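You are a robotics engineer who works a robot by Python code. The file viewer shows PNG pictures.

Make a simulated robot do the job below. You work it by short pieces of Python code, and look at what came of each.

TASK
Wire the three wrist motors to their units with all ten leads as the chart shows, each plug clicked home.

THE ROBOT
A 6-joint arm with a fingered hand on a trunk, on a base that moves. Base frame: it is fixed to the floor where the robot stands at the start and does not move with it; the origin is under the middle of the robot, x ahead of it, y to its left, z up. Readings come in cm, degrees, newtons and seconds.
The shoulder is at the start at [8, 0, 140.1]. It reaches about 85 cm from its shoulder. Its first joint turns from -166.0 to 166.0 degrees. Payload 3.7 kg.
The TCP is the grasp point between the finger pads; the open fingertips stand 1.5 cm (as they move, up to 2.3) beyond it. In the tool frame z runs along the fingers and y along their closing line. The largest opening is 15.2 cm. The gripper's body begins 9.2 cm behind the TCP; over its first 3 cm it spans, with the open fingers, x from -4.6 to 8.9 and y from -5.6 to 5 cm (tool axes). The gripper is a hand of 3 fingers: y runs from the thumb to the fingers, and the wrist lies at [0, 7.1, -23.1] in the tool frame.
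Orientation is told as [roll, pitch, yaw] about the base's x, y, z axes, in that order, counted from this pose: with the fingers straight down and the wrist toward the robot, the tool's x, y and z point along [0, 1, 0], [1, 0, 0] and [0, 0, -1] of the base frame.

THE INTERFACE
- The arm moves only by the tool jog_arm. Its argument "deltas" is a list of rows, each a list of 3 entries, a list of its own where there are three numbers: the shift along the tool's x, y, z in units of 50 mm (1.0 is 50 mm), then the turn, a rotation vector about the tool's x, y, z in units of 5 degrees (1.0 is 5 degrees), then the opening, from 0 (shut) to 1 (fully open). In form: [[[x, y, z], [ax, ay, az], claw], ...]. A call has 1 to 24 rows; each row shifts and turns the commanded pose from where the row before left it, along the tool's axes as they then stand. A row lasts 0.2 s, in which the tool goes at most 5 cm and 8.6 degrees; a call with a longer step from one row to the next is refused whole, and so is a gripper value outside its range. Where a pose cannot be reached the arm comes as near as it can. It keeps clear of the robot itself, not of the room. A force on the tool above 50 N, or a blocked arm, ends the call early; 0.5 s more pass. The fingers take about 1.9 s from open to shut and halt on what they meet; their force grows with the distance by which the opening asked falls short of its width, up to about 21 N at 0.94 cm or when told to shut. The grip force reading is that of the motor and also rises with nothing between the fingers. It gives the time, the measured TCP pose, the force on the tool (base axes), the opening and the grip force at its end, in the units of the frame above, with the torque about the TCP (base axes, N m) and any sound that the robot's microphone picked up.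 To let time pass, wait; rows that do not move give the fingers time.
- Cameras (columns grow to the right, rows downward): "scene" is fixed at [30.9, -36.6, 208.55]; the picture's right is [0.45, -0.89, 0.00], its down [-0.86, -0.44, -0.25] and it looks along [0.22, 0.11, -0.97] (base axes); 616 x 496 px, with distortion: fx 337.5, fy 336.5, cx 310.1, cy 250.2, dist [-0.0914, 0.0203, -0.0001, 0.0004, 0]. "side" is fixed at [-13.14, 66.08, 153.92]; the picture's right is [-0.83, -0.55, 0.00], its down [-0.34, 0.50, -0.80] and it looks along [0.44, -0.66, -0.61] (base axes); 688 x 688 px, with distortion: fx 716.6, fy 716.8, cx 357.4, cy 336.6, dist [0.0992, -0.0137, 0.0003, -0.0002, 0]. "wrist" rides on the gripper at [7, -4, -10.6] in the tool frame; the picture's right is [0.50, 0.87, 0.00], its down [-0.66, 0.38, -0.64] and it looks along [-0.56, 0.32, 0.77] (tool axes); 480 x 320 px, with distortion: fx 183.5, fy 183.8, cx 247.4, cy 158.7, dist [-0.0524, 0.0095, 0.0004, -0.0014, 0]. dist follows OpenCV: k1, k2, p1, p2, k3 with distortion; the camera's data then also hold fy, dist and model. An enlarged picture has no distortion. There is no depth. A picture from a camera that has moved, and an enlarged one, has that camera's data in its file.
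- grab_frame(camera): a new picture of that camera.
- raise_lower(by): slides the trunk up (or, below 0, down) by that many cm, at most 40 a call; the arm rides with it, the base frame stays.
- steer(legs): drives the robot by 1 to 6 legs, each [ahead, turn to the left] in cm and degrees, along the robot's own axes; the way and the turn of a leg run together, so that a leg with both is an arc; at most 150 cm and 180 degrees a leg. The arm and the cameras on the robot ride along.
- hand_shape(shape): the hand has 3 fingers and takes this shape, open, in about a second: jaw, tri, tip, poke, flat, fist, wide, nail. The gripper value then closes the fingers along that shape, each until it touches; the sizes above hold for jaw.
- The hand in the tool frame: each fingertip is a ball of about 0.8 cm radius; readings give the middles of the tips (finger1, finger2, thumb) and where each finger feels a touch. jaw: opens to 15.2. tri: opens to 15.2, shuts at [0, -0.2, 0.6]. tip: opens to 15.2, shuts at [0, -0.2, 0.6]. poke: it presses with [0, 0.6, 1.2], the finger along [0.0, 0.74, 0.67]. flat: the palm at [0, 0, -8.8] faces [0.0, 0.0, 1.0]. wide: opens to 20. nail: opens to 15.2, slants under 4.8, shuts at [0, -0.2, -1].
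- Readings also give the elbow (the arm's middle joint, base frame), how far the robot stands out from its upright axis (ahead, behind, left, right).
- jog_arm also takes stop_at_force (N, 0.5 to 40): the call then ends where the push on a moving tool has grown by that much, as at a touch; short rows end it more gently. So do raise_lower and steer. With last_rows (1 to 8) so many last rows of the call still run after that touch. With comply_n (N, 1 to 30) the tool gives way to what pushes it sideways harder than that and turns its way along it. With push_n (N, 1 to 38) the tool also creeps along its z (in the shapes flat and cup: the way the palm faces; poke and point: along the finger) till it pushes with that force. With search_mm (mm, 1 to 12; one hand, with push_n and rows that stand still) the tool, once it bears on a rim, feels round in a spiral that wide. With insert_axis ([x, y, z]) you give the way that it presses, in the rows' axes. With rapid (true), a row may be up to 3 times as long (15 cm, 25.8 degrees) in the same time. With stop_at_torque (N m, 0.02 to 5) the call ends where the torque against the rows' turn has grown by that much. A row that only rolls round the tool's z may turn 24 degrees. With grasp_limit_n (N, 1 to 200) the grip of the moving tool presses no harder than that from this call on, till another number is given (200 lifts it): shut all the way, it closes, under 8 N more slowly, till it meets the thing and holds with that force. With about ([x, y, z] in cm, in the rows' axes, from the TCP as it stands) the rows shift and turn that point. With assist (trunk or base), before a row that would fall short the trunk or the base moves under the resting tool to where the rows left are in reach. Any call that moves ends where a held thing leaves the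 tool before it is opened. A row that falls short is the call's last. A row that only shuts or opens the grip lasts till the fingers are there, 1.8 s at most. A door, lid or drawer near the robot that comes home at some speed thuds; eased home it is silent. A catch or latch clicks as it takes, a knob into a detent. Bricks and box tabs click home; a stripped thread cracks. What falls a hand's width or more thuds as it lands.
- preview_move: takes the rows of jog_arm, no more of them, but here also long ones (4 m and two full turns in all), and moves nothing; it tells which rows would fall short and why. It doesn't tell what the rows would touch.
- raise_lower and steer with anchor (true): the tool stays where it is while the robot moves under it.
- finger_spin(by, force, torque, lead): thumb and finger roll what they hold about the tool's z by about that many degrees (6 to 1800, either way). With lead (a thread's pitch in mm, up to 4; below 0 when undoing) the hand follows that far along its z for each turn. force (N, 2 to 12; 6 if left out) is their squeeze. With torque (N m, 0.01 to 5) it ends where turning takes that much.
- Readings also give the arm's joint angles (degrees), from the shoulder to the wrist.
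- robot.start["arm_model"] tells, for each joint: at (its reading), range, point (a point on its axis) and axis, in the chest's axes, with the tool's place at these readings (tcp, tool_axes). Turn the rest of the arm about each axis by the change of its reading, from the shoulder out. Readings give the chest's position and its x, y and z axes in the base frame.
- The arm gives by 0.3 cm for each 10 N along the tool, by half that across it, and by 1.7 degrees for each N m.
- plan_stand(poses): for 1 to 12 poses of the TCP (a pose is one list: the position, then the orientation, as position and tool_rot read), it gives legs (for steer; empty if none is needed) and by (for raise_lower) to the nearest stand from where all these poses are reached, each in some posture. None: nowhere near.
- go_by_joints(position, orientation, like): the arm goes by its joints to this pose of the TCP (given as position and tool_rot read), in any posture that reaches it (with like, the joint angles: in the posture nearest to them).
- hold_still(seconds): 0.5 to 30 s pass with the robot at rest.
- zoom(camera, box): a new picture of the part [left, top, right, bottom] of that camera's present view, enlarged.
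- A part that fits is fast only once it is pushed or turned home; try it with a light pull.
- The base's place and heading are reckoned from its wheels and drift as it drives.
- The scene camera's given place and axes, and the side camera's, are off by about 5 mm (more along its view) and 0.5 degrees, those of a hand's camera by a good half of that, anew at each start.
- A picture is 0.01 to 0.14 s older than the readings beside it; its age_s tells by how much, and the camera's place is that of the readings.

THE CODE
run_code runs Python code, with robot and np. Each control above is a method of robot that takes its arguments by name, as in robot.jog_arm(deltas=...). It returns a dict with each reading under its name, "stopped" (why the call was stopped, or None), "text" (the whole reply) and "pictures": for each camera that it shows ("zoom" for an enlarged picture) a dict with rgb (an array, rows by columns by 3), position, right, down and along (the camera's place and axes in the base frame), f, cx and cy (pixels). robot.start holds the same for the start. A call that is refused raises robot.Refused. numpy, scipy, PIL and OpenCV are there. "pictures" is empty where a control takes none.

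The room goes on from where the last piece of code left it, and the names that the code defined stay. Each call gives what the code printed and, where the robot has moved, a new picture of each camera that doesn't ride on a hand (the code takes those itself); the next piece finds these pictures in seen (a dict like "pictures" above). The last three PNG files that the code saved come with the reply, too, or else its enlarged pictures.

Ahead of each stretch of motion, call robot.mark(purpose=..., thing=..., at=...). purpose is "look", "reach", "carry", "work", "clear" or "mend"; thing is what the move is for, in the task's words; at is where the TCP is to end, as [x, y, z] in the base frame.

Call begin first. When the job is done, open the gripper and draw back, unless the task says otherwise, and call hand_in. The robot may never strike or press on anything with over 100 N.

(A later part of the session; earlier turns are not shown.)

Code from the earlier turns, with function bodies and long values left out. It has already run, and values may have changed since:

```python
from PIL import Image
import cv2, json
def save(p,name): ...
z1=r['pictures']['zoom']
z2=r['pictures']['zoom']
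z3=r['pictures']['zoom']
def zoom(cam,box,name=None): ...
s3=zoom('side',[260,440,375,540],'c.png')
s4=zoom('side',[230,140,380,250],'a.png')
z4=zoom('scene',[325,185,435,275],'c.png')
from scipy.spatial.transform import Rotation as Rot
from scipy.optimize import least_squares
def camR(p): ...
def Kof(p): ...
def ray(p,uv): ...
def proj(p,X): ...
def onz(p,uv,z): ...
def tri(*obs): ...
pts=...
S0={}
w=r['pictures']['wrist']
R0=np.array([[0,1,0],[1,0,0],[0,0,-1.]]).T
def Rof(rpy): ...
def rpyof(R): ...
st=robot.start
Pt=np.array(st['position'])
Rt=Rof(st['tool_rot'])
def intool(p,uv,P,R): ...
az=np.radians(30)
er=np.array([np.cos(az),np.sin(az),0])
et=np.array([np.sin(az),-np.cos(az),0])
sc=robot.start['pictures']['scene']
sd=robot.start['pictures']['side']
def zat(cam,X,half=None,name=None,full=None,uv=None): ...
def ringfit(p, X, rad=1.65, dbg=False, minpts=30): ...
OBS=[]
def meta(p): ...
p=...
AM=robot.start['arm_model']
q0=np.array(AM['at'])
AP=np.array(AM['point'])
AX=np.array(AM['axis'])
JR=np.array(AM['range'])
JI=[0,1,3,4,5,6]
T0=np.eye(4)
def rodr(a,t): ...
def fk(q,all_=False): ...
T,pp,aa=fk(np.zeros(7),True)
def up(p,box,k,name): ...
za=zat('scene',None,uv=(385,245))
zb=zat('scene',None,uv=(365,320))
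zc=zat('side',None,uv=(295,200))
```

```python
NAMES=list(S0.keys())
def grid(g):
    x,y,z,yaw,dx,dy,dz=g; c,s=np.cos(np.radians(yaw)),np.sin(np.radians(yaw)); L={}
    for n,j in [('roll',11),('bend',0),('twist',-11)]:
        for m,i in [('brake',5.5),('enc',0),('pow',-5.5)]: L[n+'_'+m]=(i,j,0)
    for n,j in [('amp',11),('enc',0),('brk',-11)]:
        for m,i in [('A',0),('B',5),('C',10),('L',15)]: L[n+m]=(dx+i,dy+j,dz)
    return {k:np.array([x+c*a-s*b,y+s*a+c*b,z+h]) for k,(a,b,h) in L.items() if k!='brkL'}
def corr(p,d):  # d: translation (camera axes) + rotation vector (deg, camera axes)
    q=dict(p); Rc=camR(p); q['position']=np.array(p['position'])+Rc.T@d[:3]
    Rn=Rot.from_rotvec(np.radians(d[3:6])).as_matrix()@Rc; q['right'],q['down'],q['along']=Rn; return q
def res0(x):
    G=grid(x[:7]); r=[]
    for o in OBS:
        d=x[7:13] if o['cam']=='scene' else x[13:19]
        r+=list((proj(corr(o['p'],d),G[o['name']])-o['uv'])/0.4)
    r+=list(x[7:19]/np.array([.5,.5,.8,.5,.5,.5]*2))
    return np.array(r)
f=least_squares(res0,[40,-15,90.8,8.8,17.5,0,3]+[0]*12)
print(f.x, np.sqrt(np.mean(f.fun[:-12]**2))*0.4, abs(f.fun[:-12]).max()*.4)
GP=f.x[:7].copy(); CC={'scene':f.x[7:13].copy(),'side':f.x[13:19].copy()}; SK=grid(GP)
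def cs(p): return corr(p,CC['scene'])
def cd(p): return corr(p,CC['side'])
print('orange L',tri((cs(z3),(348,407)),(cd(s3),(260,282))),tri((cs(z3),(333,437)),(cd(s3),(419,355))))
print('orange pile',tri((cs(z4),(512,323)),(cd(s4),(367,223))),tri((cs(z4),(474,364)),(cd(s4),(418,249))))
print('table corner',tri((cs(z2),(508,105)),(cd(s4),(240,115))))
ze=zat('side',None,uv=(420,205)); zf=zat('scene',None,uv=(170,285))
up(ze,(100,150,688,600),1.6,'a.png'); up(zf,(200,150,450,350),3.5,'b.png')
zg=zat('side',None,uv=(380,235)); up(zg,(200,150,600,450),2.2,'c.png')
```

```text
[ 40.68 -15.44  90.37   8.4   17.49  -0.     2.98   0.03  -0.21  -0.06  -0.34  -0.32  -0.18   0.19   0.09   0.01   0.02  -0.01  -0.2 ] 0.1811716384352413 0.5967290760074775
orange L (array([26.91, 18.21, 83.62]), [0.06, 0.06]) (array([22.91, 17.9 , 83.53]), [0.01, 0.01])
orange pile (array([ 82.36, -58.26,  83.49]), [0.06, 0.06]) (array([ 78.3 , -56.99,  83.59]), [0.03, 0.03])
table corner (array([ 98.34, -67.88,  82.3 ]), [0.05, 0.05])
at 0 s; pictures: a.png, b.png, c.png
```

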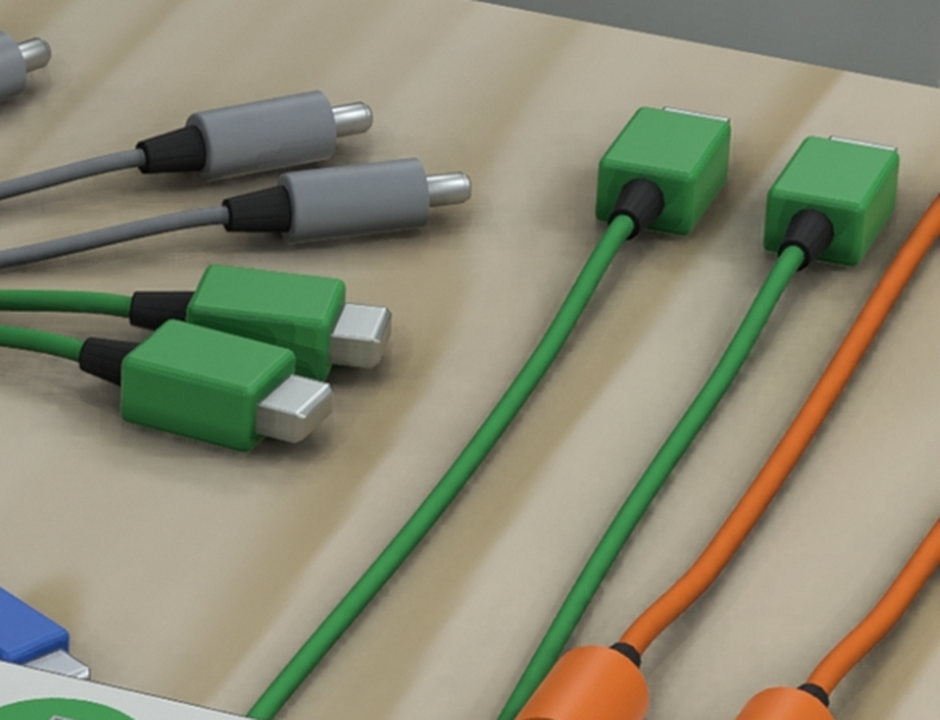

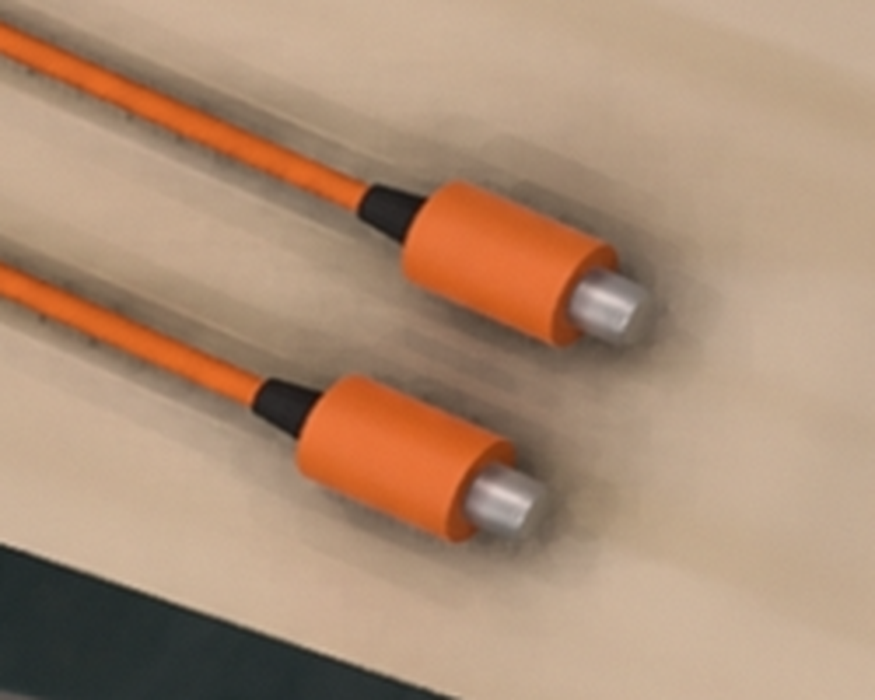

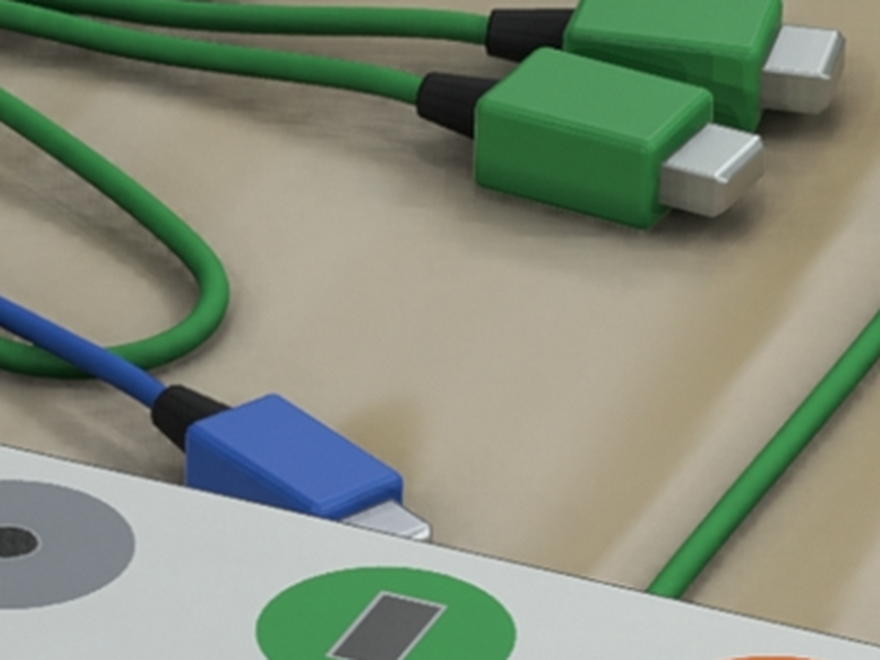

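```python
from scipy.spatial import ConvexHull
ZT=82.37
DIM={'O':dict(rd=1,L=3.0,W=2.2,H=2.2,Lt=1.2,w=1.1,h=1.1,Lk=1.2,k1=1.1,k2=0.75),
     'Y':dict(rd=1,L=3.0,W=1.5,H=1.5,Lt=1.2,w=0.7,h=0.7,Lk=1.2,k1=1.05,k2=0.7),
     'G':dict(rd=0,L=3.0,W=2.4,H=1.6,Lt=1.2,w=1.6,h=0.8,Lk=1.2,k1=1.05,k2=0.7),
     'B':dict(rd=0,L=3.0,W=1.8,H=1.4,Lt=1.2,w=1.1,h=0.8,Lk=1.2,k1=1.05,k2=0.7)}
_A=np.linspace(0,2*np.pi,32,endpoint=False)
def _cyl(a0,a1,d0,d1,b=0.0):
    rings=[(a0,d0/2-b),(a0+b,d0/2),(a1-b,d1/2),(a1,d1/2-b)] if b else [(a0,d0/2),(a1,d1/2)]
    return np.vstack([np.c_[np.full(32,a),r*np.cos(_A),r*np.sin(_A)] for a,r in rings])
def _box(a0,a1,W,H,b):
    V=[]
    for a,sa in[(a0,1),(a1,-1)]:
        for ss in(-1,1):
            for su in(-1,1):
                V+=[(a,ss*(W/2-b),su*(H/2-b)),(a+sa*b,ss*W/2,su*(H/2-b)),(a+sa*b,ss*(W/2-b),su*H/2)]
    return np.array(V)
def parts(D):
    L=D['L']/2
    if D['rd']: return [_cyl(-L,L,D['W'],D['W'],.1),_cyl(L-.1,L+D['Lt'],D['w'],D['w'],.1),_cyl(-L-D['Lk'],-L,D['k2'],D['k1'])]
    return [_box(-L,L,D['W'],D['H'],.1),_box(L-.1,L+D['Lt'],D['w'],D['h'],.1),_cyl(-L-D['Lk'],-L,D['k2'],D['k1'])]
def pj(p,X):
    if 'dist' in p: return proj(p,X)
    c=(X-p['position'])@camR(p).T; return c[...,:2]/c[...,2:]*p['f']+[p['cx'],p['cy']]
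def hulls(p,D,C,R):
    out=[]
    for V in parts(D):
        uv=pj(p,C+V@R.T); h=ConvexHull(uv).vertices; out.append((uv,h))
    return out
def samples(p,D,C,R,step):
    hs=hulls(p,D,C,R); S=[]
    for i,(uv,h) in enumerate(hs):
        poly=uv[h]; nx=np.roll(poly,-1,0); ln=np.linalg.norm(nx-poly,axis=1); cum=np.r_[0,np.cumsum(ln)]
        for d in np.arange(step/2,cum[-1],step):
            k=np.searchsorted(cum,d)-1; t=(d-cum[k])/ln[k]; x=poly[k]+t*(nx[k]-poly[k]); e=(nx[k]-poly[k])/ln[k]; n=np.array([e[1],-e[0]])
            if any(cv2.pointPolygonTest(u2[h2].astype(np.float32),(float(x[0]),float(x[1])),True)>-step*0.3 for j,(u2,h2) in enumerate(hs) if j!=i): continue
            S.append((i,h[k],h[(k+1)%len(h)],t,x,n))
    return S
def lab(p):
    if '_lab' not in p:
        L=cv2.cvtColor(p['rgb'].astype(np.float32)/255,cv2.COLOR_RGB2Lab); L[...,1:]*=1.5; p['_lab']=cv2.GaussianBlur(L,(0,0),0.9)
    return p['_lab']
def fitplug(ps,kind,C,R,mode='flat',free=(),wins=(0.5,0.3,0.2,0.12,0.1),D=None,prior=(1.0,15),mask=None):
    D=dict(D or DIM[kind]); C=np.array(C,float); R=np.array(R,float); Cin=C.copy(); Rin=R.copy()
    for win in wins:
        data=[]
        for ip,p in enumerate(ps):
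            sc_=p['f']/((C-p['position'])@p['along']); S=samples(p,D,C,R,0.12*sc_)
            x=np.array([s[4] for s in S]); n=np.array([s[5] for s in S]); tt=np.linspace(-win,win,41)*sc_
            uv=(x[:,None]+n[:,None]*tt[None,:,None]).astype(np.float32); Lb=lab(p); dl=max(1.0,0.03*sc_)
            g=np.linalg.norm(cv2.remap(Lb,(uv+n[:,None]*dl).astype(np.float32),None,cv2.INTER_LINEAR)-cv2.remap(Lb,(uv-n[:,None]*dl).astype(np.float32),None,cv2.INTER_LINEAR),axis=-1)
            gw=g*np.exp(-0.5*(tt/(win*sc_*0.9))**2); k=gw.argmax(1); gm=g[np.arange(len(k)),k]
            H_,W_=Lb.shape[:2]; ok=(gm>3)&(k>0)&(k<40)&(x[:,0]>3)&(x[:,0]<W_-3)&(x[:,1]>3)&(x[:,1]<H_-3)
            if mask is not None: ok&=mask(p,x,np.array([s[0] for s in S]))
            data.append((p,np.array([s[:3] for s in S])[ok],np.array([s[3] for s in S])[ok],(x+n*tt[k][:,None])[ok],n[ok],sc_,np.minimum(gm[ok]/15,1)))
        def unpack(z):
            D2=dict(D)
            for j,k in enumerate(free): D2[k]=D[k]+z[6+j]
            if D2['rd']: D2['H']=D2['W']
            if mode=='flat': return D2,np.array([C[0]+z[0],C[1]+z[1],ZT+D2['H']/2]),Rot.from_rotvec([0,0,z[5]]).as_matrix()@R
            return D2,C+z[:3],Rot.from_rotvec(z[3:6]).as_matrix()@R
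        def rs(z,raw=False):
            D2,C2,R2=unpack(z); Vs=parts(D2); off=np.cumsum([0]+[len(V) for V in Vs]); V=np.vstack(Vs)@R2.T+C2; r=[]
            for p,idx,t,tg,n,sc_,wt in data:
                uv=pj(p,V); x=uv[off[idx[:,0]]+idx[:,1]]*(1-t[:,None])+uv[off[idx[:,0]]+idx[:,2]]*t[:,None]
                r.append(((x-tg)*n).sum(1)/sc_*(1 if raw else wt))
            if raw: return np.concatenate(r)
            return np.concatenate(r+[(C2-Cin)/prior[0]*0.02,Rot.from_matrix(R2@Rin.T).as_rotvec()/np.radians(prior[1])*0.02,z*1e-3])
        f=least_squares(rs,np.zeros(6+len(free)),loss='cauchy',f_scale=max(0.025,win*0.15))
        rr=rs(f.x,True); D,C,R=unpack(f.x)
    return C,R,D,(round(float(np.median(abs(rr))),3),int((abs(rr)<0.05).sum()),len(rr))
def overlay(ps,items,name,size=400,half=4.0):
    tiles=[]
    for p in ps:
        C=items[0][1]; sc_=p['f']/((C-p['position'])@p['along']); c=pj(p,C[None]).reshape(2); k=size/(2*half*sc_)
        M=np.array([[k,0,size/2-k*c[0]],[0,k,size/2-k*c[1]]]); im=cv2.warpAffine(p['rgb'],M,(size,size),flags=cv2.INTER_CUBIC)
        for D,C,R in items:
            for uv,h in hulls(p,D,C,R): cv2.polylines(im,[np.round(((uv[h]-c)*k+size/2)*8).astype(np.int32)],True,(255,0,255),1,cv2.LINE_AA,3)
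        tiles.append(im)
    im=np.hstack(tiles)
    if name: Image.fromarray(im).save(name)
    return im
def Rflat(yaw):
    c,s=np.cos(np.radians(yaw)),np.sin(np.radians(yaw)); return np.array([[c,-s,0],[s,c,0],[0,0,1.]])
def guess(p,uvb,uvt,kind):
    z=ZT+DIM[kind]['H']/2; b=onz(p,uvb,z); t=onz(p,uvt,z); d=t-b
    return (b+t)/2,Rflat(np.degrees(np.arctan2(d[1],d[0])))
def yawof(R): return float(np.degrees(np.arctan2(R[1,0],R[0,0])))
fr=('L','W','H','Lt','w','h','Lk','k1','k2'); ims=[]
for kind,p,ub,ut,side in [('O',zf,np.array((255,395))/3.5+(200,150),np.array((532,508))/3.5+(200,150),True),('G',zb,np.array((603,155))/1.5,np.array((591,283))/1.5,True),('Y',zb,np.array((721,197))/1.5,np.array((776,320))/1.5,True),('B',zb,np.array((292,66))/1.5,np.array((203,156))/1.5,True)]:
    C,R=guess(cs(p),ub,ut,kind); ps=[cs(zat('scene',C)),cd(zat('side',C))]
    C,R,D,q=fitplug(ps,kind,C,R,wins=(.4,.3)); C,R,D,q=fitplug(ps,kind,C,R,free=fr,wins=(.25,.2,.15,.1,.1))
    print(kind,C,round(yawof(R),1),{k:round(float(v),2) for k,v in D.items()},q); ims.append(overlay(ps,[(D,C,R)],None,300))
Image.fromarray(np.vstack([np.hstack(ims[:2]),np.hstack(ims[2:])])).save('a.png')
```

```text
O [22.98 17.82 83.41] -86.0 {'rd': 1.0, 'L': 3.29, 'W': 2.08, 'H': 2.08, 'Lt': 1.22, 'w': 1.04, 'h': 1.1, 'Lk': 1.4, 'k1': 1.12, 'k2': 0.71} (0.007, 209, 221)
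G [ 54.33 -54.79  83.18] -160.7 {'rd': 0.0, 'L': 3.11, 'W': 2.23, 'H': 1.61, 'Lt': 1.05, 'w': 1.5, 'h': 0.82, 'Lk': 1.43, 'k1': 1.14, 'k2': 0.71} (0.009, 213, 226)
Y [ 55.81 -61.2   83.15] -131.8 {'rd': 1.0, 'L': 3.21, 'W': 1.56, 'H': 1.56, 'Lt': 1.12, 'w': 0.5, 'h': 0.7, 'Lk': 1.39, 'k1': 1.08, 'k2': 0.73} (0.009, 207, 213)
B [ 52.07 -39.72  83.09] 160.8 {'rd': 0.0, 'L': 3.02, 'W': 1.79, 'H': 1.44, 'Lt': 1.11, 'w': 1.09, 'h': 0.86, 'Lk': 1.44, 'k1': 1.12, 'k2': 0.74} (0.006, 171, 184)
at 0 s; pictures: a.png
```

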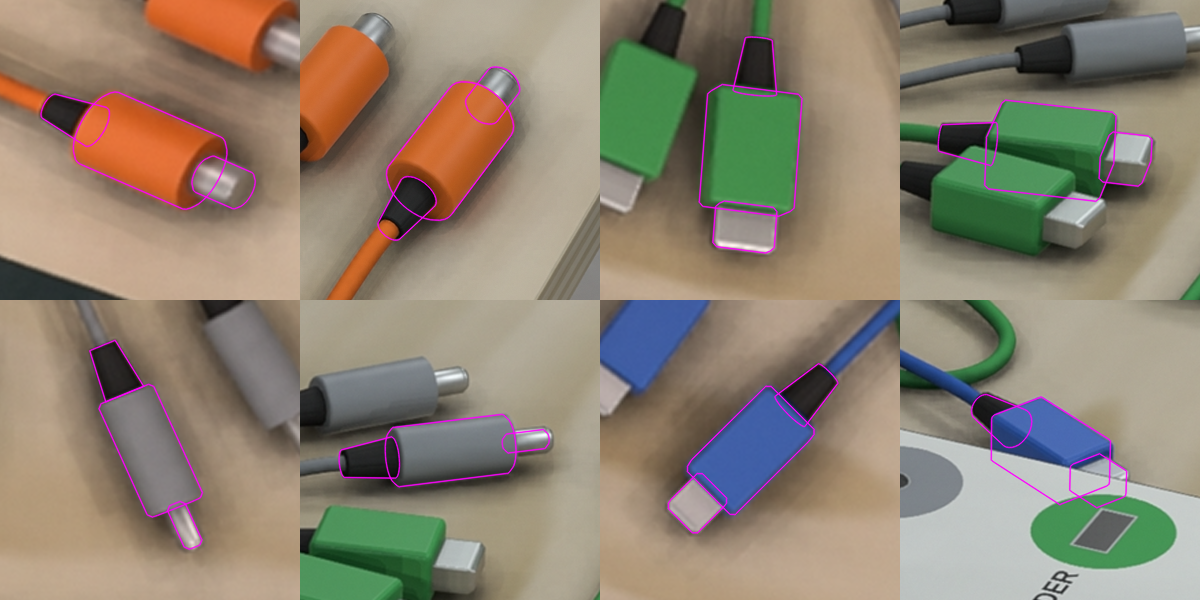

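```python
DIM['O'].update(L=3.3,W=2.06,H=2.06,Lt=1.2,w=1.03,Lk=1.4,k1=1.12,k2=.72)
DIM['G'].update(L=3.1,W=2.22,H=1.6,Lt=1.08,w=1.5,h=.8,Lk=1.4,k1=1.12,k2=.72)
DIM['Y'].update(L=3.2,W=1.55,H=1.55,Lt=1.15,w=.65,Lk=1.4,k1=1.1,k2=.72)
DIM['B'].update(L=3.0,W=1.8,H=1.42,Lt=1.1,w=1.1,h=.85,Lk=1.4,k1=1.12,k2=.72)
G0={'O1a':('O',z2,(384,171),(409,196)),'O1b':('O',z2,(399,153),(428,175)),
'G1a':('G',z2,(359,112),(379,84)),'G1b':('G',z2,(378,130),(394,100)),
'G2a':('G',z2,(303,296),(291,332)),'G2b':('G',z2,(320,302),(319,341)),
'Ba':('B',z2,(209,251),(187,281)),'Bb':('B',z2,(231,274),(204,302)),
'Y1a':('Y',z2,(381,251),(408,279)),'Y1b':('Y',z2,(398,238),(428,262)),
'Y2a':('Y',z2,(356,314),(371,350)),'Y2b':('Y',z2,(374,299),(393,333)),
'G3a':('G',z2,(356,406),(396,416)),'G3b':('G',z2,(364,378),(403,388)),
'O2a':('O',z2,(212,408),(174,396)),'O2b':('O',z2,(220,379),(183,368)),
'O3a':('O',z3,(312,427),(353,444)),'O3b':('O',z3,(328,398),(369,415)),
'Y3a':('Y',z3,(475,150),(518,157)),'Y3b':('Y',z3,(482,127),(526,134))}
PL={}; ims=[]
for k,(kind,p,ub,ut) in G0.items():
    C,R=guess(cs(p),ub,ut,kind); ps=[cs(zat('scene',C))]
    C,R,D,q=fitplug(ps,kind,C,R,wins=(.4,.3,.2,.12,.1)); PL[k]=(kind,C,yawof(R)); print(k,C,round(yawof(R),1),q)
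    im=overlay(ps,[(D,C,R)],None,200); cv2.putText(im,k,(3,15),0,.5,(255,255,255),1); ims.append(im)
Image.fromarray(np.vstack([np.hstack(ims[i:i+5]) for i in range(0,20,5)])).save('a.png')
def plen(p,uvs):
    P=np.array([onz(cs(p),uv,ZT+.3) for uv in uvs]); return np.linalg.norm(np.diff(P,axis=0),axis=1).sum()
print('G3',plen(z2,[(364,378),(180,322),(160,321),(152,336),(162,352),(356,406)]),'O2',plen(z2,[(220,379),(400,434),(420,445),(425,460),(415,473),(395,470),(212,408)]))
print('O3',plen(z3,[(328,398),(150,318),(125,314),(113,328),(124,344),(312,427)]),'O1',plen(z2,[(399,153),(255,47),(238,41),(227,55),(240,73),(384,171)]),'B',plen(z2,[(209,251),(290,160),(330,128),(350,123),(358,138),(345,160),(231,274)]))
def topview(name=None,x0=10,x1=105,y0=-85,y1=35,z=ZT,k=8,p=None):
    p=p or cs(robot.grab_frame(camera='scene')['pictures']['scene'])
    xs=np.arange(x1,x0,-1/k); ys=np.arange(y1,y0,-1/k); X,Y=np.meshgrid(xs,ys,indexing='ij')
    uv=pj(p,np.c_[X.ravel(),Y.ravel(),np.full(X.size,z)]).reshape(*X.shape,2).astype(np.float32)
    im=cv2.remap(p['rgb'],uv,None,cv2.INTER_CUBIC)
    for x in range(int(np.ceil(x0/10))*10,x1,10): cv2.putText(im,str(x),(0,int((x1-x)*k)+4),0,.4,(255,255,0),1); cv2.line(im,(25,int((x1-x)*k)),(32,int((x1-x)*k)),(255,255,0))
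    for y in range(int(np.ceil(y0/10))*10,y1,10): cv2.putText(im,str(y),(int((y1-y)*k)-10,12),0,.4,(255,255,0),1); cv2.line(im,(int((y1-y)*k),15),(int((y1-y)*k),22),(255,255,0))
    if name: Image.fromarray(im).save(name)
    return im
topview('b.png',x0=0,y1=60,k=7,p=cs(zoom('scene',[60,60,480,400])))
for k,v in SK.items(): print(k,v)
```

```text
O1a [ 78.43 -56.99  83.4 ] -111.2 (0.006, 113, 126)
O1b [ 82.37 -58.25  83.4 ] -104.3 (0.007, 116, 123)
G1a [ 89.48 -48.22  83.17] -15.1 (0.01, 116, 118)
G1b [ 88.21 -51.26  83.17] -7.4 (0.006, 116, 116)
G2a [ 53.94 -51.62  83.17] -176.1 (0.006, 122, 122)
G2b [ 54.34 -54.8   83.17] -160.5 (0.009, 123, 123)
Ba [ 53.85 -35.88  83.08] 169.1 (0.005, 113, 113)
Bb [ 52.06 -39.72  83.08] 160.9 (0.005, 113, 113)
Y1a [ 66.8  -61.47  83.15] -107.4 (0.008, 115, 116)
Y1b [ 70.31 -63.03  83.15] -103.1 (0.007, 105, 115)
Y2a [ 55.83 -61.22  83.15] -131.3 (0.008, 108, 117)
Y2b [ 59.29 -62.92  83.15] -123.9 (0.007, 105, 118)
G3a [ 46.62 -67.05  83.17] -79.7 (0.006, 125, 127)
G3b [ 50.54 -66.3   83.17] -79.6 (0.006, 123, 125)
O2a [ 36.17 -43.3   83.4 ] 98.8 (0.009, 120, 124)
O2b [ 40.1  -42.72  83.4 ] 98.6 (0.009, 117, 124)
O3a [22.98 17.85 83.4 ] -85.9 (0.005, 110, 113)
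O3b [26.95 18.09 83.4 ] -86.2 (0.006, 108, 114)
Y3a [65.26 19.08 83.15] -73.9 (0.01, 105, 108)
Y3b [68.52 19.98 83.15] -74.1 (0.01, 104, 109)
G3 63.62030000465982 O2 62.894947767676356
O3 62.179856702309294 O1 63.49278227885054 B 61.96706142431695
roll_brake [44.51 -3.76 90.37]
roll_enc [39.07 -4.56 90.37]
roll_pow [33.63 -5.37 90.37]
bend_brake [ 46.12 -14.64  90.37]
bend_enc [ 40.68 -15.44  90.37]
bend_pow [ 35.23 -16.25  90.37]
twist_brake [ 47.72 -25.52  90.37]
twist_enc [ 42.28 -26.33  90.37]
twist_pow [ 36.84 -27.13  90.37]
ampA [56.37 -2.01 93.35]
ampB [61.32 -1.28 93.35]
ampC [66.27 -0.55 93.35]
ampL [71.21  0.18 93.35]
encA [ 57.98 -12.89  93.35]
encB [ 62.93 -12.16  93.35]
encC [ 67.87 -11.43  93.35]
encL [ 72.82 -10.7   93.35]
brkA [ 59.59 -23.78  93.35]
brkB [ 64.53 -23.05  93.35]
brkC [ 69.48 -22.31  93.35]
at 0 s; pictures: a.png, b.png
```

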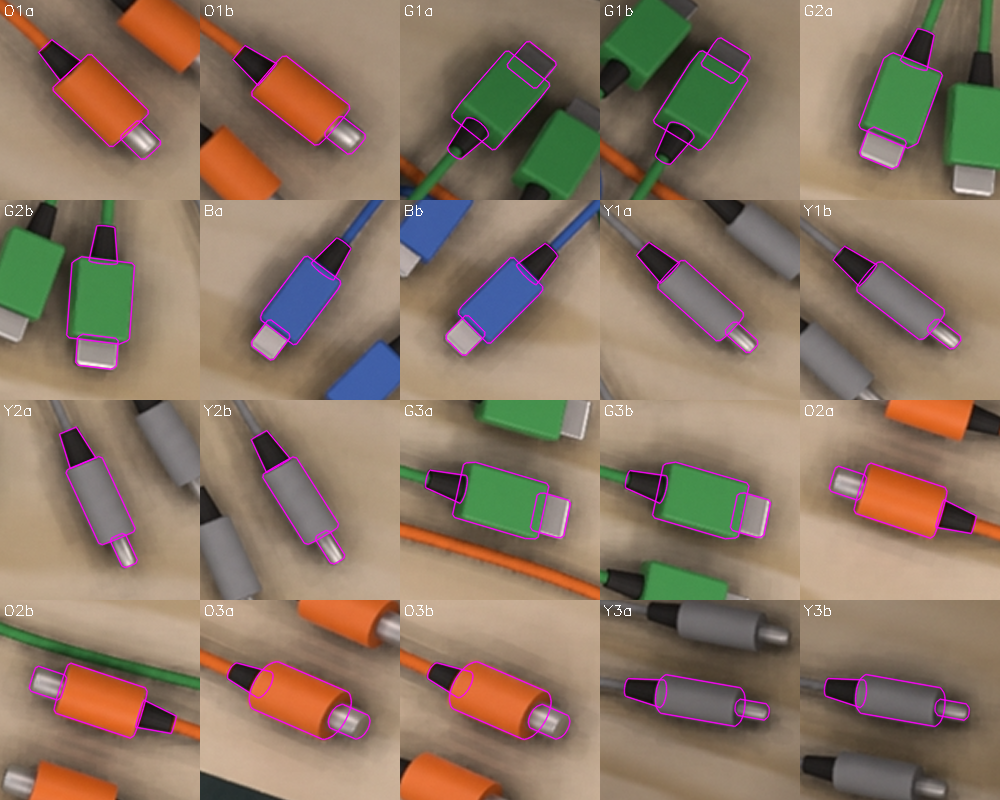

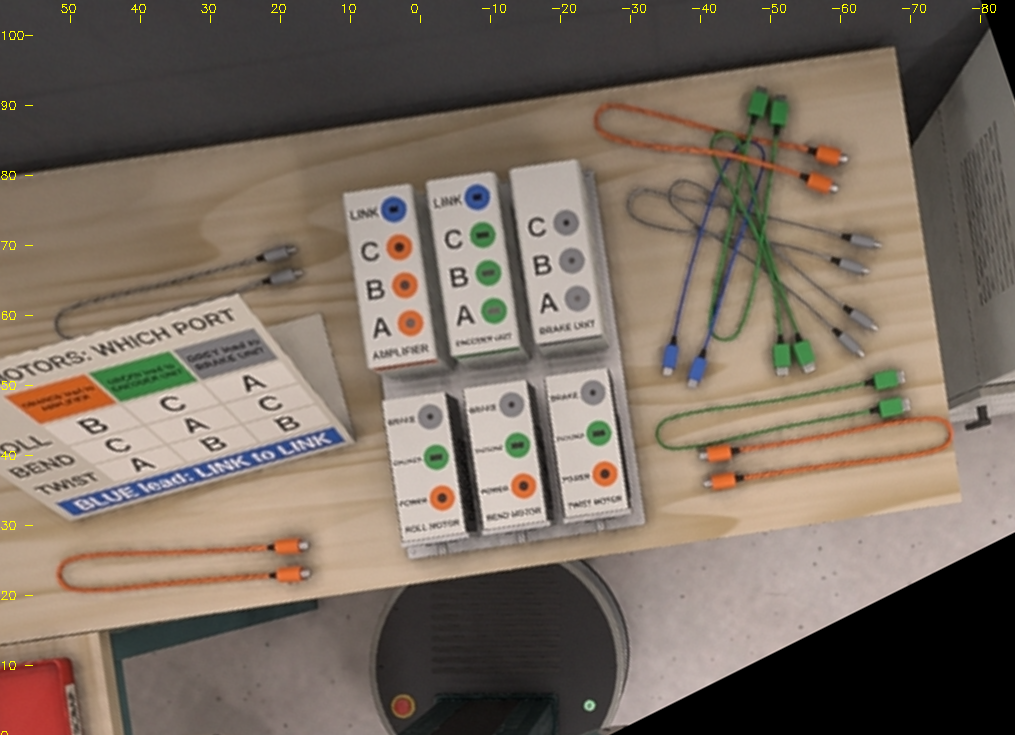

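```python
pa=zoom('scene',[60,270,300,464],'a.png'); pb=zoom('side',[340,340,688,688],'b.png')
print('leg foot right',onz(cd(sd),(484,460),0),onz(cd(sd),(476,458),0))
```

```text
leg foot right [ 35.78 -73.19   0.  ] [ 38.02 -72.62   0.  ]
at 0 s; pictures: a.png, b.png
```

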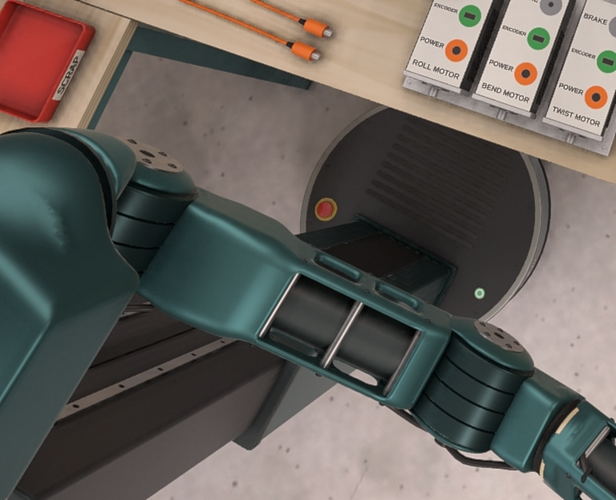

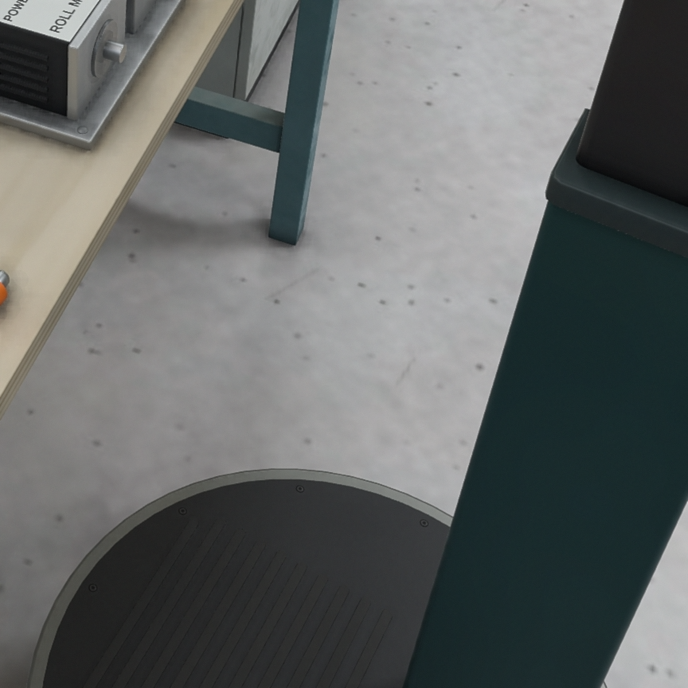

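```python
for h in [20,25,30,35]:
    print(h,'disc',onz(cs(pa),(301,205),h),onz(cs(pa),(542,215),h),onz(cd(pb),(283,469),h),'col foot',onz(cs(pa),(358,214),h),onz(cs(pa),(456,266),h))
# vertical edges of the column in the side picture
for y in [8,9,10,11]:
    o,v=ray(cd(pb),(549,200)); a=o+v*(y-o[1])/v[1]; o,v=ray(cd(pb),(405,686)); b=o+v*(y-o[1])/v[1]; print(y,a,b)
def Rgrip(a,u,th,T=1):
    # a: plug axis to its tip, u: side of the plug on which the single finger lies, th: lean from -u toward a
    a=np.array(a,float);u=np.array(u,float);t=np.radians(th)
    z=np.sin(t)*a-np.cos(t)*u; e=np.cos(t)*a+np.sin(t)*u; f=np.cross(z,e)
    az={1:30,0:-90,2:150}[T]; c,s=np.cos(np.radians(az)),np.sin(np.radians(az))
    return np.array([c*e-s*f,s*e+c*f,z]).T
for k in ['G1a','G2a','Ba','G3b','O1a','Y3a']:
    kind,C,yw=PL[k]; R=Rgrip(Rflat(yw)[:,0],[0,0,1],50)
    r=robot.plan_stand(poses=[list(map(float,np.r_[C+[0,0,1],rpyof(R)]))]); print(k,rpyof(R),r['text'])
```

```text
20 disc [-11.04  26.99  20.  ] [ 11.48 -22.77  20.  ] [ 15.61 -24.99  20.  ] col foot [-6.92 14.45 20.  ] [ -6.57 -10.82  20.  ]
25 disc [-9.92 25.31 25.  ] [ 12.   -23.13  25.  ] [ 14.53 -21.59  25.  ] col foot [-5.92 13.1  25.  ] [ -5.57 -11.5   25.  ]
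30 disc [-8.8  23.62 30.  ] [ 12.52 -23.5   30.  ] [ 13.44 -18.19  30.  ] col foot [-4.91 11.75 30.  ] [ -4.58 -12.18  30.  ]
35 disc [-7.69 21.94 35.  ] [ 13.04 -23.86  35.  ] [ 12.36 -14.79  35.  ] col foot [-3.9 10.4 35. ] [ -3.58 -12.86  35.  ]
8 [ -6.24   8.   100.7 ] [-6.39  8.   51.63]
9 [ -6.36   9.   101.62] [-6.51  9.   53.39]
10 [ -6.48  10.   102.53] [-6.62 10.   55.15]
11 [ -6.6   11.   103.45] [-6.74 11.   56.92]
G1a [ 45.9  -22.52 -84.72] legs: [[0.0, -53.1], [37.5, 0.0], [0.0, 53.1]]
by: -30.0
G2a [ 45.9  -22.52 114.3 ] legs: [[0.0, -45.0], [31.82, 0.0], [0.0, 45.0]]
by: -20.0
Ba [ 45.9  -22.52  99.45] legs: [[0.0, -33.7], [27.04, 0.0], [0.0, 33.7]]
by: -10.0
G3b [  45.9   -22.52 -149.25] legs: [[0.0, -71.6], [23.72, 0.0], [0.0, 71.6]]
by: -10.0
O1a [ 45.9  -22.52 179.19] legs: [[0.0, -51.3], [48.02, 0.0], [0.0, 51.3]]
by: -20.0
Y3a [  45.9   -22.52 -143.57] legs: [[0.0, 45.0], [10.61, 0.0], [0.0, -45.0]]
by: -30.0
at 0 s; pictures: scene, side
```

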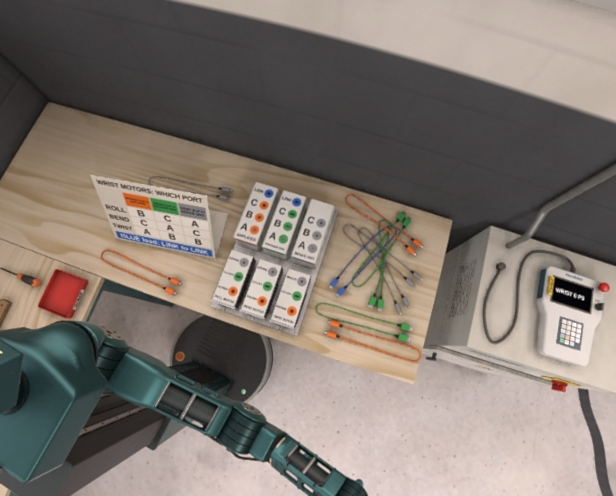

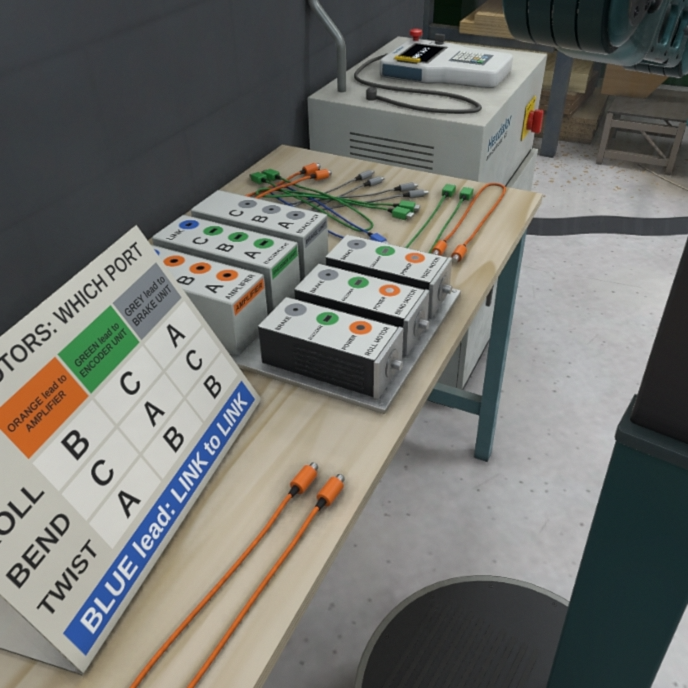

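```python
TZ=fk(np.zeros(7)); RZ=TZ[:3,:3]; WT=RZ.T@(np.array([8.02,0.01,-60.29])-TZ[:3,3]); print(WT)
def Rz(d): return Rflat(d)
def Ry(d):
    c,s=np.cos(np.radians(d)),np.sin(np.radians(d)); return np.array([[c,0,s],[0,1,0],[-s,0,c]])
wrap=lambda a:(a+180)%360-180
L1=np.hypot(3.5,34.14); L2=np.hypot(3.5,26.16); A1=np.degrees(np.arctan2(3.5,34.14)); A2=np.degrees(np.arctan2(-3.5,26.16))
def ik(P,R,stand,lim=True):
    bx,by,hd,cz=stand; Rb=Rz(hd); P=Rb.T@(np.array(P)-[bx,by,cz]); R=Rb.T@R
    Wc=P+R@WT-[8.01,0.02,0]; d=np.linalg.norm(Wc); out=[]
    c=(d*d-L1*L1-L2*L2)/(2*L1*L2)
    if abs(c)>1: return out
    g=np.degrees(np.arccos(c)); q4=g+A1-A2
    for fl in (1,-1):
        q1=-np.degrees(np.arctan2(fl*Wc[1],fl*Wc[0])); rho=fl*np.hypot(Wc[0],Wc[1])
        q2=np.degrees(np.arctan2(rho,-Wc[2])-np.arctan2(L2*np.sin(np.radians(g)),L1+L2*c))-A1
        M=(Rz(-q1)@Ry(-(q2+q4))).T@R@RZ.T
        b=np.degrees(np.arccos(np.clip(M[2,2],-1,1)))
        for sg in (1,-1):
            a=np.degrees(np.arctan2(sg*M[1,2],sg*M[0,2])); cc=np.degrees(np.arctan2(sg*M[2,1],-sg*M[2,0]))
            q=np.array([q1,q2,0,q4,-a,-sg*b,-cc])
            if not lim or marg(q)>0: out.append(q)
    return out
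def marg(q):
    m=np.minimum(q-JR[:,0],JR[:,1]-q); m[2]=99; m[3]=min(m[3],q[3]-16); return m.min()
print(ik(Pt,Rt,(0.06,0.01,0,140.04)))
YW=GP[3]; EX=Rflat(YW)[:,0]; EY=Rflat(YW)[:,1]
def rig(X): return (np.atleast_2d(X)-[GP[0],GP[1],0])@Rflat(YW)
print('corners',rig([[98.34,-67.88,0],onz(cs(sc),(415,382),ZT)]))
for n,uv,z in [('ampFL',(258,48),93.35),('brkFR',(473,112),93.35),('brkNR',(420,276),93.35),('ampNL',(198,201),93.35),('rollFL',(192,236),90.37),('twFR',(408,304),90.37),('twNR',(365,452),90.37),('rollNL',(133,378),90.37),('plateNR',(372,469),83),('plateFR',(482,129),83),('plateNL',(132,393),83)]: print(n,rig(onz(cs(z1),uv,z))[0])
CH=[tri((cs(z3),(447,150)),(cd(sd),(137,226)))[0],tri((cs(z3),(474,337)),(cd(sd),(260,401)))[0],tri((cs(z3),(162,280)),(cd(sd),(85,672)))[0]]; print(CH, onz(cs(z3),(76,80),CH[0][2]))
print('cabinet',rig(tri((cs(sc),(492,226)),(cd(sd),(308,95)))[0]), rig(onz(cs(sc),(437,346),91)))
```

```text
[  0.     7.07 -23.06]
[array([  91.8 ,   64.8 ,    0.  ,   48.81,  -42.12, -106.71, -107.03])]
corners [[ 49.39 -60.3    0.  ]
 [-15.45 -60.6   82.37]]
ampFL [35.57 17.14 93.35]
brkFR [ 35.85 -13.6   93.35]
brkNR [ 12.15 -13.8   93.35]
ampNL [12.58 16.89 93.35]
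rollFL [ 8.45 16.8  90.37]
twFR [  8.74 -13.33  90.37]
twNR [-10.81 -14.08  90.37]
rollNL [-11.37  17.02  90.37]
plateNR [-12.49 -15.34  83.  ]
plateFR [ 38.07 -15.11  83.  ]
plateNL [-13.2   18.65  83.  ]
[array([ 56.16,  12.79, 108.73]), array([41.87,  9.06, 82.6 ]), array([30.3, 49.2, 83.1])] [ 45.08  53.37 108.73]
cabinet [[ 47.98 -72.68  90.9 ]] [[ -1.55 -62.12  91.  ]]
at 0 s; pictures: none, as the robot has not moved
```

```python
def boxd(Q,lo,hi):
    lo=np.array(lo);hi=np.array(hi); d=np.maximum(lo-Q,Q-hi); return np.linalg.norm(np.maximum(d,0),axis=1)+np.minimum(d.max(1),0)
_cx=CH[2]-CH[1]; _cx[2]=0; _cx/=np.linalg.norm(_cx); _cy=CH[0]-CH[1]; _cy-=_cx*(_cx@_cy); _cl=np.linalg.norm(_cy); _cy/=_cl; CHR=np.array([_cx,_cy,np.cross(_cx,_cy)])
PLUGGED={}
def envd(X,det=False):
    Q=rig(X); ds={'table':boxd(Q,[-15.5,-60.4,78],[49.4,140,ZT]),'motors':boxd(Q,[-11.3,-14.2,80],[8.7,17.1,90.4]),'units':boxd(Q,[12.2,-14,80],[35.9,17.1,93.4]),
      'wall':49.6-Q[:,0],'cab':boxd(Q,[-2,-130,0],[50,-62,92]),'cabtop':boxd(Q,[0,-130,0],[50,-78,130]),'chart':boxd((X-CH[1])@CHR.T,[0,0,-.3],[42.2,_cl,.3])}
    for k in PLUGGED: ds[k]=boxd(X,SK[k]+[0,0,0],SK[k]+[0,0,3.8])-1.05
    return ds if det else np.min(list(ds.values()),0)
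def handsph(gap=3.0):
    r=gap/2+.8; S=[]
    for az in (30,150,270):
        c,s=np.cos(np.radians(az)),np.sin(np.radians(az))
        for rr,z,rad in [(r,.6,.8),(r+1.2,-1.1,1.0),(r*.8+2.4,-3,1.05),(r*.45+3.4,-4.8,1.15),(r*.25+3.4,-7.2,1.2),(3.6,-9.6,1.4)]: S.append((rr*c,rr*s,z,rad))
    S+=[(0,0,-12.5,4.4),(0,1,-16,4.4),(7,-4,-11.2,2.0),(5.5,-3.2,-12.5,2.0),(0,4,-19.5,4.4)]
    return np.array(S)
def spheres(q,stand,gap=3.0):
    T,pp,aa=fk(q,True); sh,el,wr=pp[1],pp[2],pp[4]; H=handsph(gap)
    A=[np.r_[sh+(el-sh)*t,6.2] for t in np.linspace(0,1,6)]+[np.r_[el+(wr-el)*t,5.2] for t in np.linspace(.25,1,5)]
    S=np.vstack([A,np.c_[H[:,:3]@T[:3,:3].T+T[:3,3],H[:,3]]]); S[:,:3]=S[:,:3]@Rz(stand[2]).T+[stand[0],stand[1],stand[3]]; return S
def clear(q,stand,gap=3.0,det=False):
    S=spheres(q,stand,gap)
    if det:
        ds=envd(S[:,:3],True); return {k:(round(float((v-S[:,3]).min()),1),int((v-S[:,3]).argmin())) for k,v in ds.items() if (v-S[:,3]).min()<3}
    d=envd(S[:,:3])-S[:,3]; return d[:11].min(),d[11:].min()
def pickpose(C,yw,th,T=1,back=0.7,hgt=0.9,rp=2.0):
    a=Rflat(yw)[:,0]; u=np.array([0,0,1.]); R=Rgrip(a,u,th,T); t=np.radians(th); e=np.cos(t)*a+np.sin(t)*u
    M=np.array([C[0],C[1],ZT+hgt])-back*a
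    return M+e*rp/2-0.6*R[:,2],R
def inspose(S,uyaw,th,T=1,rp=2.0):
    a=np.array([0,0,-1.]); u=Rflat(uyaw)[:,0]; R=Rgrip(a,u,th,T); t=np.radians(th); e=np.cos(t)*a+np.sin(t)*u
    return S+[0,0,2.3]+e*rp/2-0.6*R[:,2],R
def best(P,R,stand):
    o=[(min(marg(q),3*clear(q,stand)[0]),q) for q in ik(P,R,stand)]
    return max(o,key=lambda x:x[0]) if o else (-99,None)
poses={k:pickpose(v[1],v[2],50) for k,v in PL.items() if k[-1]=='a'}
for k in ['roll_enc','twist_enc','encA','encL','ampL']: poses[k]=inspose(SK[k],YW+180,55)
print(list(poses))
for bx,by,hd in [(26,-35,8),(26,-25,8),(22,-35,8),(22,-15,8),(18,5,8)]:
    for cz in [115,125,135,145]:
        stand=(bx,by,hd,cz); print(stand,' '.join('%s:%d'%(k,best(*v,stand)[0]) for k,v in poses.items()))
```

```text
['O1a', 'G1a', 'G2a', 'Ba', 'Y1a', 'Y2a', 'G3a', 'O2a', 'O3a', 'Y3a', 'roll_enc', 'twist_enc', 'encA', 'encL', 'ampL']
(26, -35, 8, 115) O1a:0 G1a:-4 G2a:-99 Ba:-99 Y1a:-14 Y2a:-17 G3a:-99 O2a:-99 O3a:-99 Y3a:-99 roll_enc:-99 twist_enc:-99 encA:-99 encL:-23 ampL:-13
(26, -35, 8, 125) O1a:10 G1a:18 G2a:-99 Ba:-99 Y1a:3 Y2a:0 G3a:-16 O2a:-99 O3a:-99 Y3a:-99 roll_enc:-99 twist_enc:-99 encA:-99 encL:-7 ampL:2
(26, -35, 8, 135) O1a:14 G1a:34 G2a:7 Ba:-99 Y1a:19 Y2a:16 G3a:14 O2a:-99 O3a:-99 Y3a:-99 roll_enc:-99 twist_enc:-99 encA:-99 encL:16 ampL:12
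(26, -35, 8, 145) O1a:-99 G1a:14 G2a:24 Ba:10 Y1a:20 Y2a:1 G3a:40 O2a:4 O3a:-99 Y3a:-99 roll_enc:-99 twist_enc:-99 encA:5 encL:27 ampL:15
(26, -25, 8, 115) O1a:-5 G1a:2 G2a:-99 Ba:-99 Y1a:-11 Y2a:-12 G3a:-18 O2a:-99 O3a:-99 Y3a:-99 roll_enc:-99 twist_enc:-99 encA:-99 encL:-17 ampL:-22
(26, -25, 8, 125) O1a:0 G1a:10 G2a:-99 Ba:-99 Y1a:-8 Y2a:-12 G3a:-16 O2a:-99 O3a:-99 Y3a:-99 roll_enc:-99 twist_enc:-99 encA:-99 encL:-13 ampL:-7
(26, -25, 8, 135) O1a:23 G1a:31 G2a:0 Ba:-99 Y1a:18 Y2a:15 G3a:12 O2a:-99 O3a:-99 Y3a:-99 roll_enc:-99 twist_enc:-99 encA:5 encL:12 ampL:15
(26, -25, 8, 145) O1a:-99 G1a:-99 G2a:20 Ba:18 Y1a:36 Y2a:14 G3a:39 O2a:11 O3a:-99 Y3a:-99 roll_enc:-99 twist_enc:1 encA:15 encL:38 ampL:15
(22, -35, 8, 115) O1a:8 G1a:1 G2a:-99 Ba:-99 Y1a:-10 Y2a:-13 G3a:-99 O2a:-99 O3a:-99 Y3a:-99 roll_enc:-99 twist_enc:-99 encA:-99 encL:-20 ampL:-10
(22, -35, 8, 125) O1a:14 G1a:22 G2a:-99 Ba:-99 Y1a:5 Y2a:2 G3a:-9 O2a:-99 O3a:-99 Y3a:-99 roll_enc:-99 twist_enc:-99 encA:-99 encL:-4 ampL:5
(22, -35, 8, 135) O1a:7 G1a:41 G2a:11 Ba:-99 Y1a:23 Y2a:13 G3a:15 O2a:-99 O3a:-99 Y3a:-99 roll_enc:-99 twist_enc:-99 encA:4 encL:18 ampL:15
(22, -35, 8, 145) O1a:-99 G1a:-99 G2a:22 Ba:17 Y1a:15 Y2a:-99 G3a:40 O2a:1 O3a:-99 Y3a:-99 roll_enc:-99 twist_enc:-99 encA:13 encL:32 ampL:15
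(22, -15, 8, 115) O1a:-7 G1a:4 G2a:-12 Ba:-99 Y1a:-17 Y2a:-18 G3a:-15 O2a:-99 O3a:-99 Y3a:-14 roll_enc:-99 twist_enc:-99 encA:-99 encL:-17 ampL:-21
(22, -15, 8, 125) O1a:18 G1a:8 G2a:-99 Ba:-99 Y1a:3 Y2a:0 G3a:-8 O2a:-99 O3a:-99 Y3a:-99 roll_enc:-99 twist_enc:-99 encA:-99 encL:-13 ampL:-11
(22, -15, 8, 135) O1a:-99 G1a:-99 G2a:7 Ba:13 Y1a:27 Y2a:25 G3a:20 O2a:1 O3a:5 Y3a:-99 roll_enc:-99 twist_enc:5 encA:0 encL:12 ampL:13
(22, -15, 8, 145) O1a:-99 G1a:-99 G2a:-99 Ba:-99 Y1a:-99 Y2a:-99 G3a:29 O2a:-99 O3a:-99 Y3a:-99 roll_enc:-99 twist_enc:24 encA:21 encL:38 ampL:15
(18, 5, 8, 115) O1a:-99 G1a:-99 G2a:-99 Ba:-99 Y1a:-99 Y2a:-99 G3a:-99 O2a:-99 O3a:-99 Y3a:-15 roll_enc:-99 twist_enc:-9 encA:-99 encL:-25 ampL:-13
(18, 5, 8, 125) O1a:-99 G1a:-99 G2a:-99 Ba:-99 Y1a:-99 Y2a:-99 G3a:-99 O2a:-99 O3a:-99 Y3a:-12 roll_enc:-99 twist_enc:-99 encA:-99 encL:-9 ampL:-5
(18, 5, 8, 135) O1a:-99 G1a:-99 G2a:-99 Ba:-99 Y1a:-99 Y2a:-99 G3a:-99 O2a:-99 O3a:-99 Y3a:-14 roll_enc:4 twist_enc:12 encA:8 encL:15 ampL:15
(18, 5, 8, 145) O1a:-99 G1a:-99 G2a:-99 Ba:-99 Y1a:-99 Y2a:-99 G3a:-99 O2a:-99 O3a:4 Y3a:-8 roll_enc:23 twist_enc:31 encA:8 encL:34 ampL:15
at 0 s; pictures: none, as the robot has not moved
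```

```python
def colclear(q):
    T,pp,aa=fk(q,True); X=np.vstack([pp[2],(pp[2]+pp[4])/2,pp[4],T[:3,3]+T[:3,:3]@[0,0,-11]])
    return (boxd(X,[-25,-12,-150],[-5,12,30])-6.5).min()
def best(P,R,stand):
    o=[(min(marg(q),3*clear(q,stand)[0],6*colclear(q)),q) for q in ik(P,R,stand)]
    return max(o,key=lambda x:x[0]) if o else (-99,None)
keys=[k for k in poses if k not in('O3a','Y3a')]
out=[]
for bx in [6,10,14,18,22]:
    for by in [-45,-38,-31,-24]:
        row={k:max((best(*poses[k],(bx,by,8,cz))[0],cz) for cz in [118,125,132,139,146]) for k in keys}
        print((bx,by),' '.join('%s:%d@%d'%(k[:7],*v) for k,v in row.items()))
```

```text
(6, -45) O1a:-99@146 G1a:-99@146 G2a:9@125 Ba:-99@146 Y1a:21@118 Y2a:12@118 G3a:43@146 O2a:1@146 roll_en:10@146 twist_e:20@146 encA:31@146 encL:30@125 ampL:-99@146
(6, -38) O1a:-99@146 G1a:-99@146 G2a:6@125 Ba:-99@146 Y1a:23@125 Y2a:13@118 G3a:43@139 O2a:4@146 roll_en:8@146 twist_e:7@132 encA:34@146 encL:37@139 ampL:15@125
(6, -31) O1a:-99@146 G1a:-99@146 G2a:10@118 Ba:-99@146 Y1a:28@125 Y2a:13@125 G3a:43@146 O2a:2@146 roll_en:9@146 twist_e:-25@132 encA:40@146 encL:41@139 ampL:15@125
(6, -24) O1a:-99@146 G1a:-99@146 G2a:-99@146 Ba:-99@146 Y1a:15@118 Y2a:16@125 G3a:37@139 O2a:4@139 roll_en:13@146 twist_e:-52@146 encA:47@146 encL:41@146 ampL:15@132
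(10, -45) O1a:-99@146 G1a:31@118 G2a:13@132 Ba:-99@146 Y1a:21@125 Y2a:7@125 G3a:24@146 O2a:1@146 roll_en:5@146 twist_e:12@146 encA:26@146 encL:31@132 ampL:15@118
(10, -38) O1a:-99@146 G1a:29@118 G2a:14@132 Ba:-99@146 Y1a:21@125 Y2a:13@125 G3a:41@146 O2a:2@146 roll_en:2@146 twist_e:5@132 encA:29@146 encL:39@139 ampL:15@132
(10, -31) O1a:-99@146 G1a:9@118 G2a:11@125 Ba:-99@146 Y1a:25@132 Y2a:9@132 G3a:43@146 O2a:9@146 roll_en:2@146 twist_e:2@146 encA:36@146 encL:41@146 ampL:15@132
(10, -24) O1a:-99@146 G1a:-99@146 G2a:9@125 Ba:0@125 Y1a:20@125 Y2a:12@132 G3a:39@146 O2a:-99@146 roll_en:4@146 twist_e:-73@146 encA:36@146 encL:41@146 ampL:15@132
(14, -45) O1a:10@118 G1a:37@125 G2a:12@139 Ba:-99@146 Y1a:21@125 Y2a:10@125 G3a:9@125 O2a:1@146 roll_en:1@146 twist_e:3@146 encA:21@146 encL:33@139 ampL:15@125
(14, -38) O1a:16@118 G1a:37@125 G2a:11@132 Ba:-99@146 Y1a:24@132 Y2a:12@125 G3a:30@146 O2a:1@146 roll_en:-99@146 twist_e:7@146 encA:24@146 encL:41@146 ampL:15@139
(14, -31) O1a:19@118 G1a:23@125 G2a:14@132 Ba:-99@146 Y1a:26@132 Y2a:14@132 G3a:43@146 O2a:6@146 roll_en:-99@146 twist_e:5@146 encA:30@146 encL:41@146 ampL:15@132
(14, -24) O1a:-99@146 G1a:19@118 G2a:12@132 Ba:6@132 Y1a:30@132 Y2a:19@132 G3a:43@146 O2a:-99@146 roll_en:-99@146 twist_e:-92@146 encA:22@139 encL:41@146 ampL:15@132
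(18, -45) O1a:16@118 G1a:43@132 G2a:13@139 Ba:4@139 Y1a:19@132 Y2a:11@125 G3a:7@146 O2a:2@146 roll_en:-99@146 twist_e:-99@146 encA:15@146 encL:35@146 ampL:15@132
(18, -38) O1a:16@118 G1a:38@132 G2a:20@139 Ba:5@139 Y1a:23@132 Y2a:11@132 G3a:24@146 O2a:1@146 roll_en:-99@146 twist_e:-99@146 encA:18@146 encL:37@146 ampL:15@146
(18, -31) O1a:20@125 G1a:26@125 G2a:21@139 Ba:9@139 Y1a:27@139 Y2a:13@132 G3a:41@146 O2a:5@146 roll_en:-99@146 twist_e:5@146 encA:24@146 encL:41@146 ampL:15@146
(18, -24) O1a:16@125 G1a:27@125 G2a:6@132 Ba:16@139 Y1a:28@139 Y2a:15@132 G3a:43@146 O2a:16@146 roll_en:-99@146 twist_e:-79@139 encA:10@139 encL:41@146 ampL:15@139
(22, -45) O1a:14@118 G1a:40@132 G2a:23@146 Ba:-99@146 Y1a:21@132 Y2a:8@125 G3a:10@146 O2a:3@146 roll_en:-99@146 twist_e:-99@146 encA:9@146 encL:29@146 ampL:15@139
(22, -38) O1a:18@125 G1a:36@132 G2a:19@146 Ba:13@146 Y1a:22@139 Y2a:13@132 G3a:26@146 O2a:2@146 roll_en:-99@146 twist_e:-99@146 encA:12@146 encL:32@146 ampL:15@146
(22, -31) O1a:16@132 G1a:32@132 G2a:14@139 Ba:14@146 Y1a:32@139 Y2a:12@139 G3a:38@146 O2a:6@146 roll_en:-99@146 twist_e:-6@146 encA:17@146 encL:37@146 ampL:15@146
(22, -24) O1a:19@132 G1a:26@132 G2a:12@139 Ba:10@139 Y1a:31@139 Y2a:20@139 G3a:42@146 O2a:14@146 roll_en:-99@146 twist_e:-64@139 encA:2@139 encL:41@146 ampL:15@139
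at 0 s; pictures: none, as the robot has not moved
```

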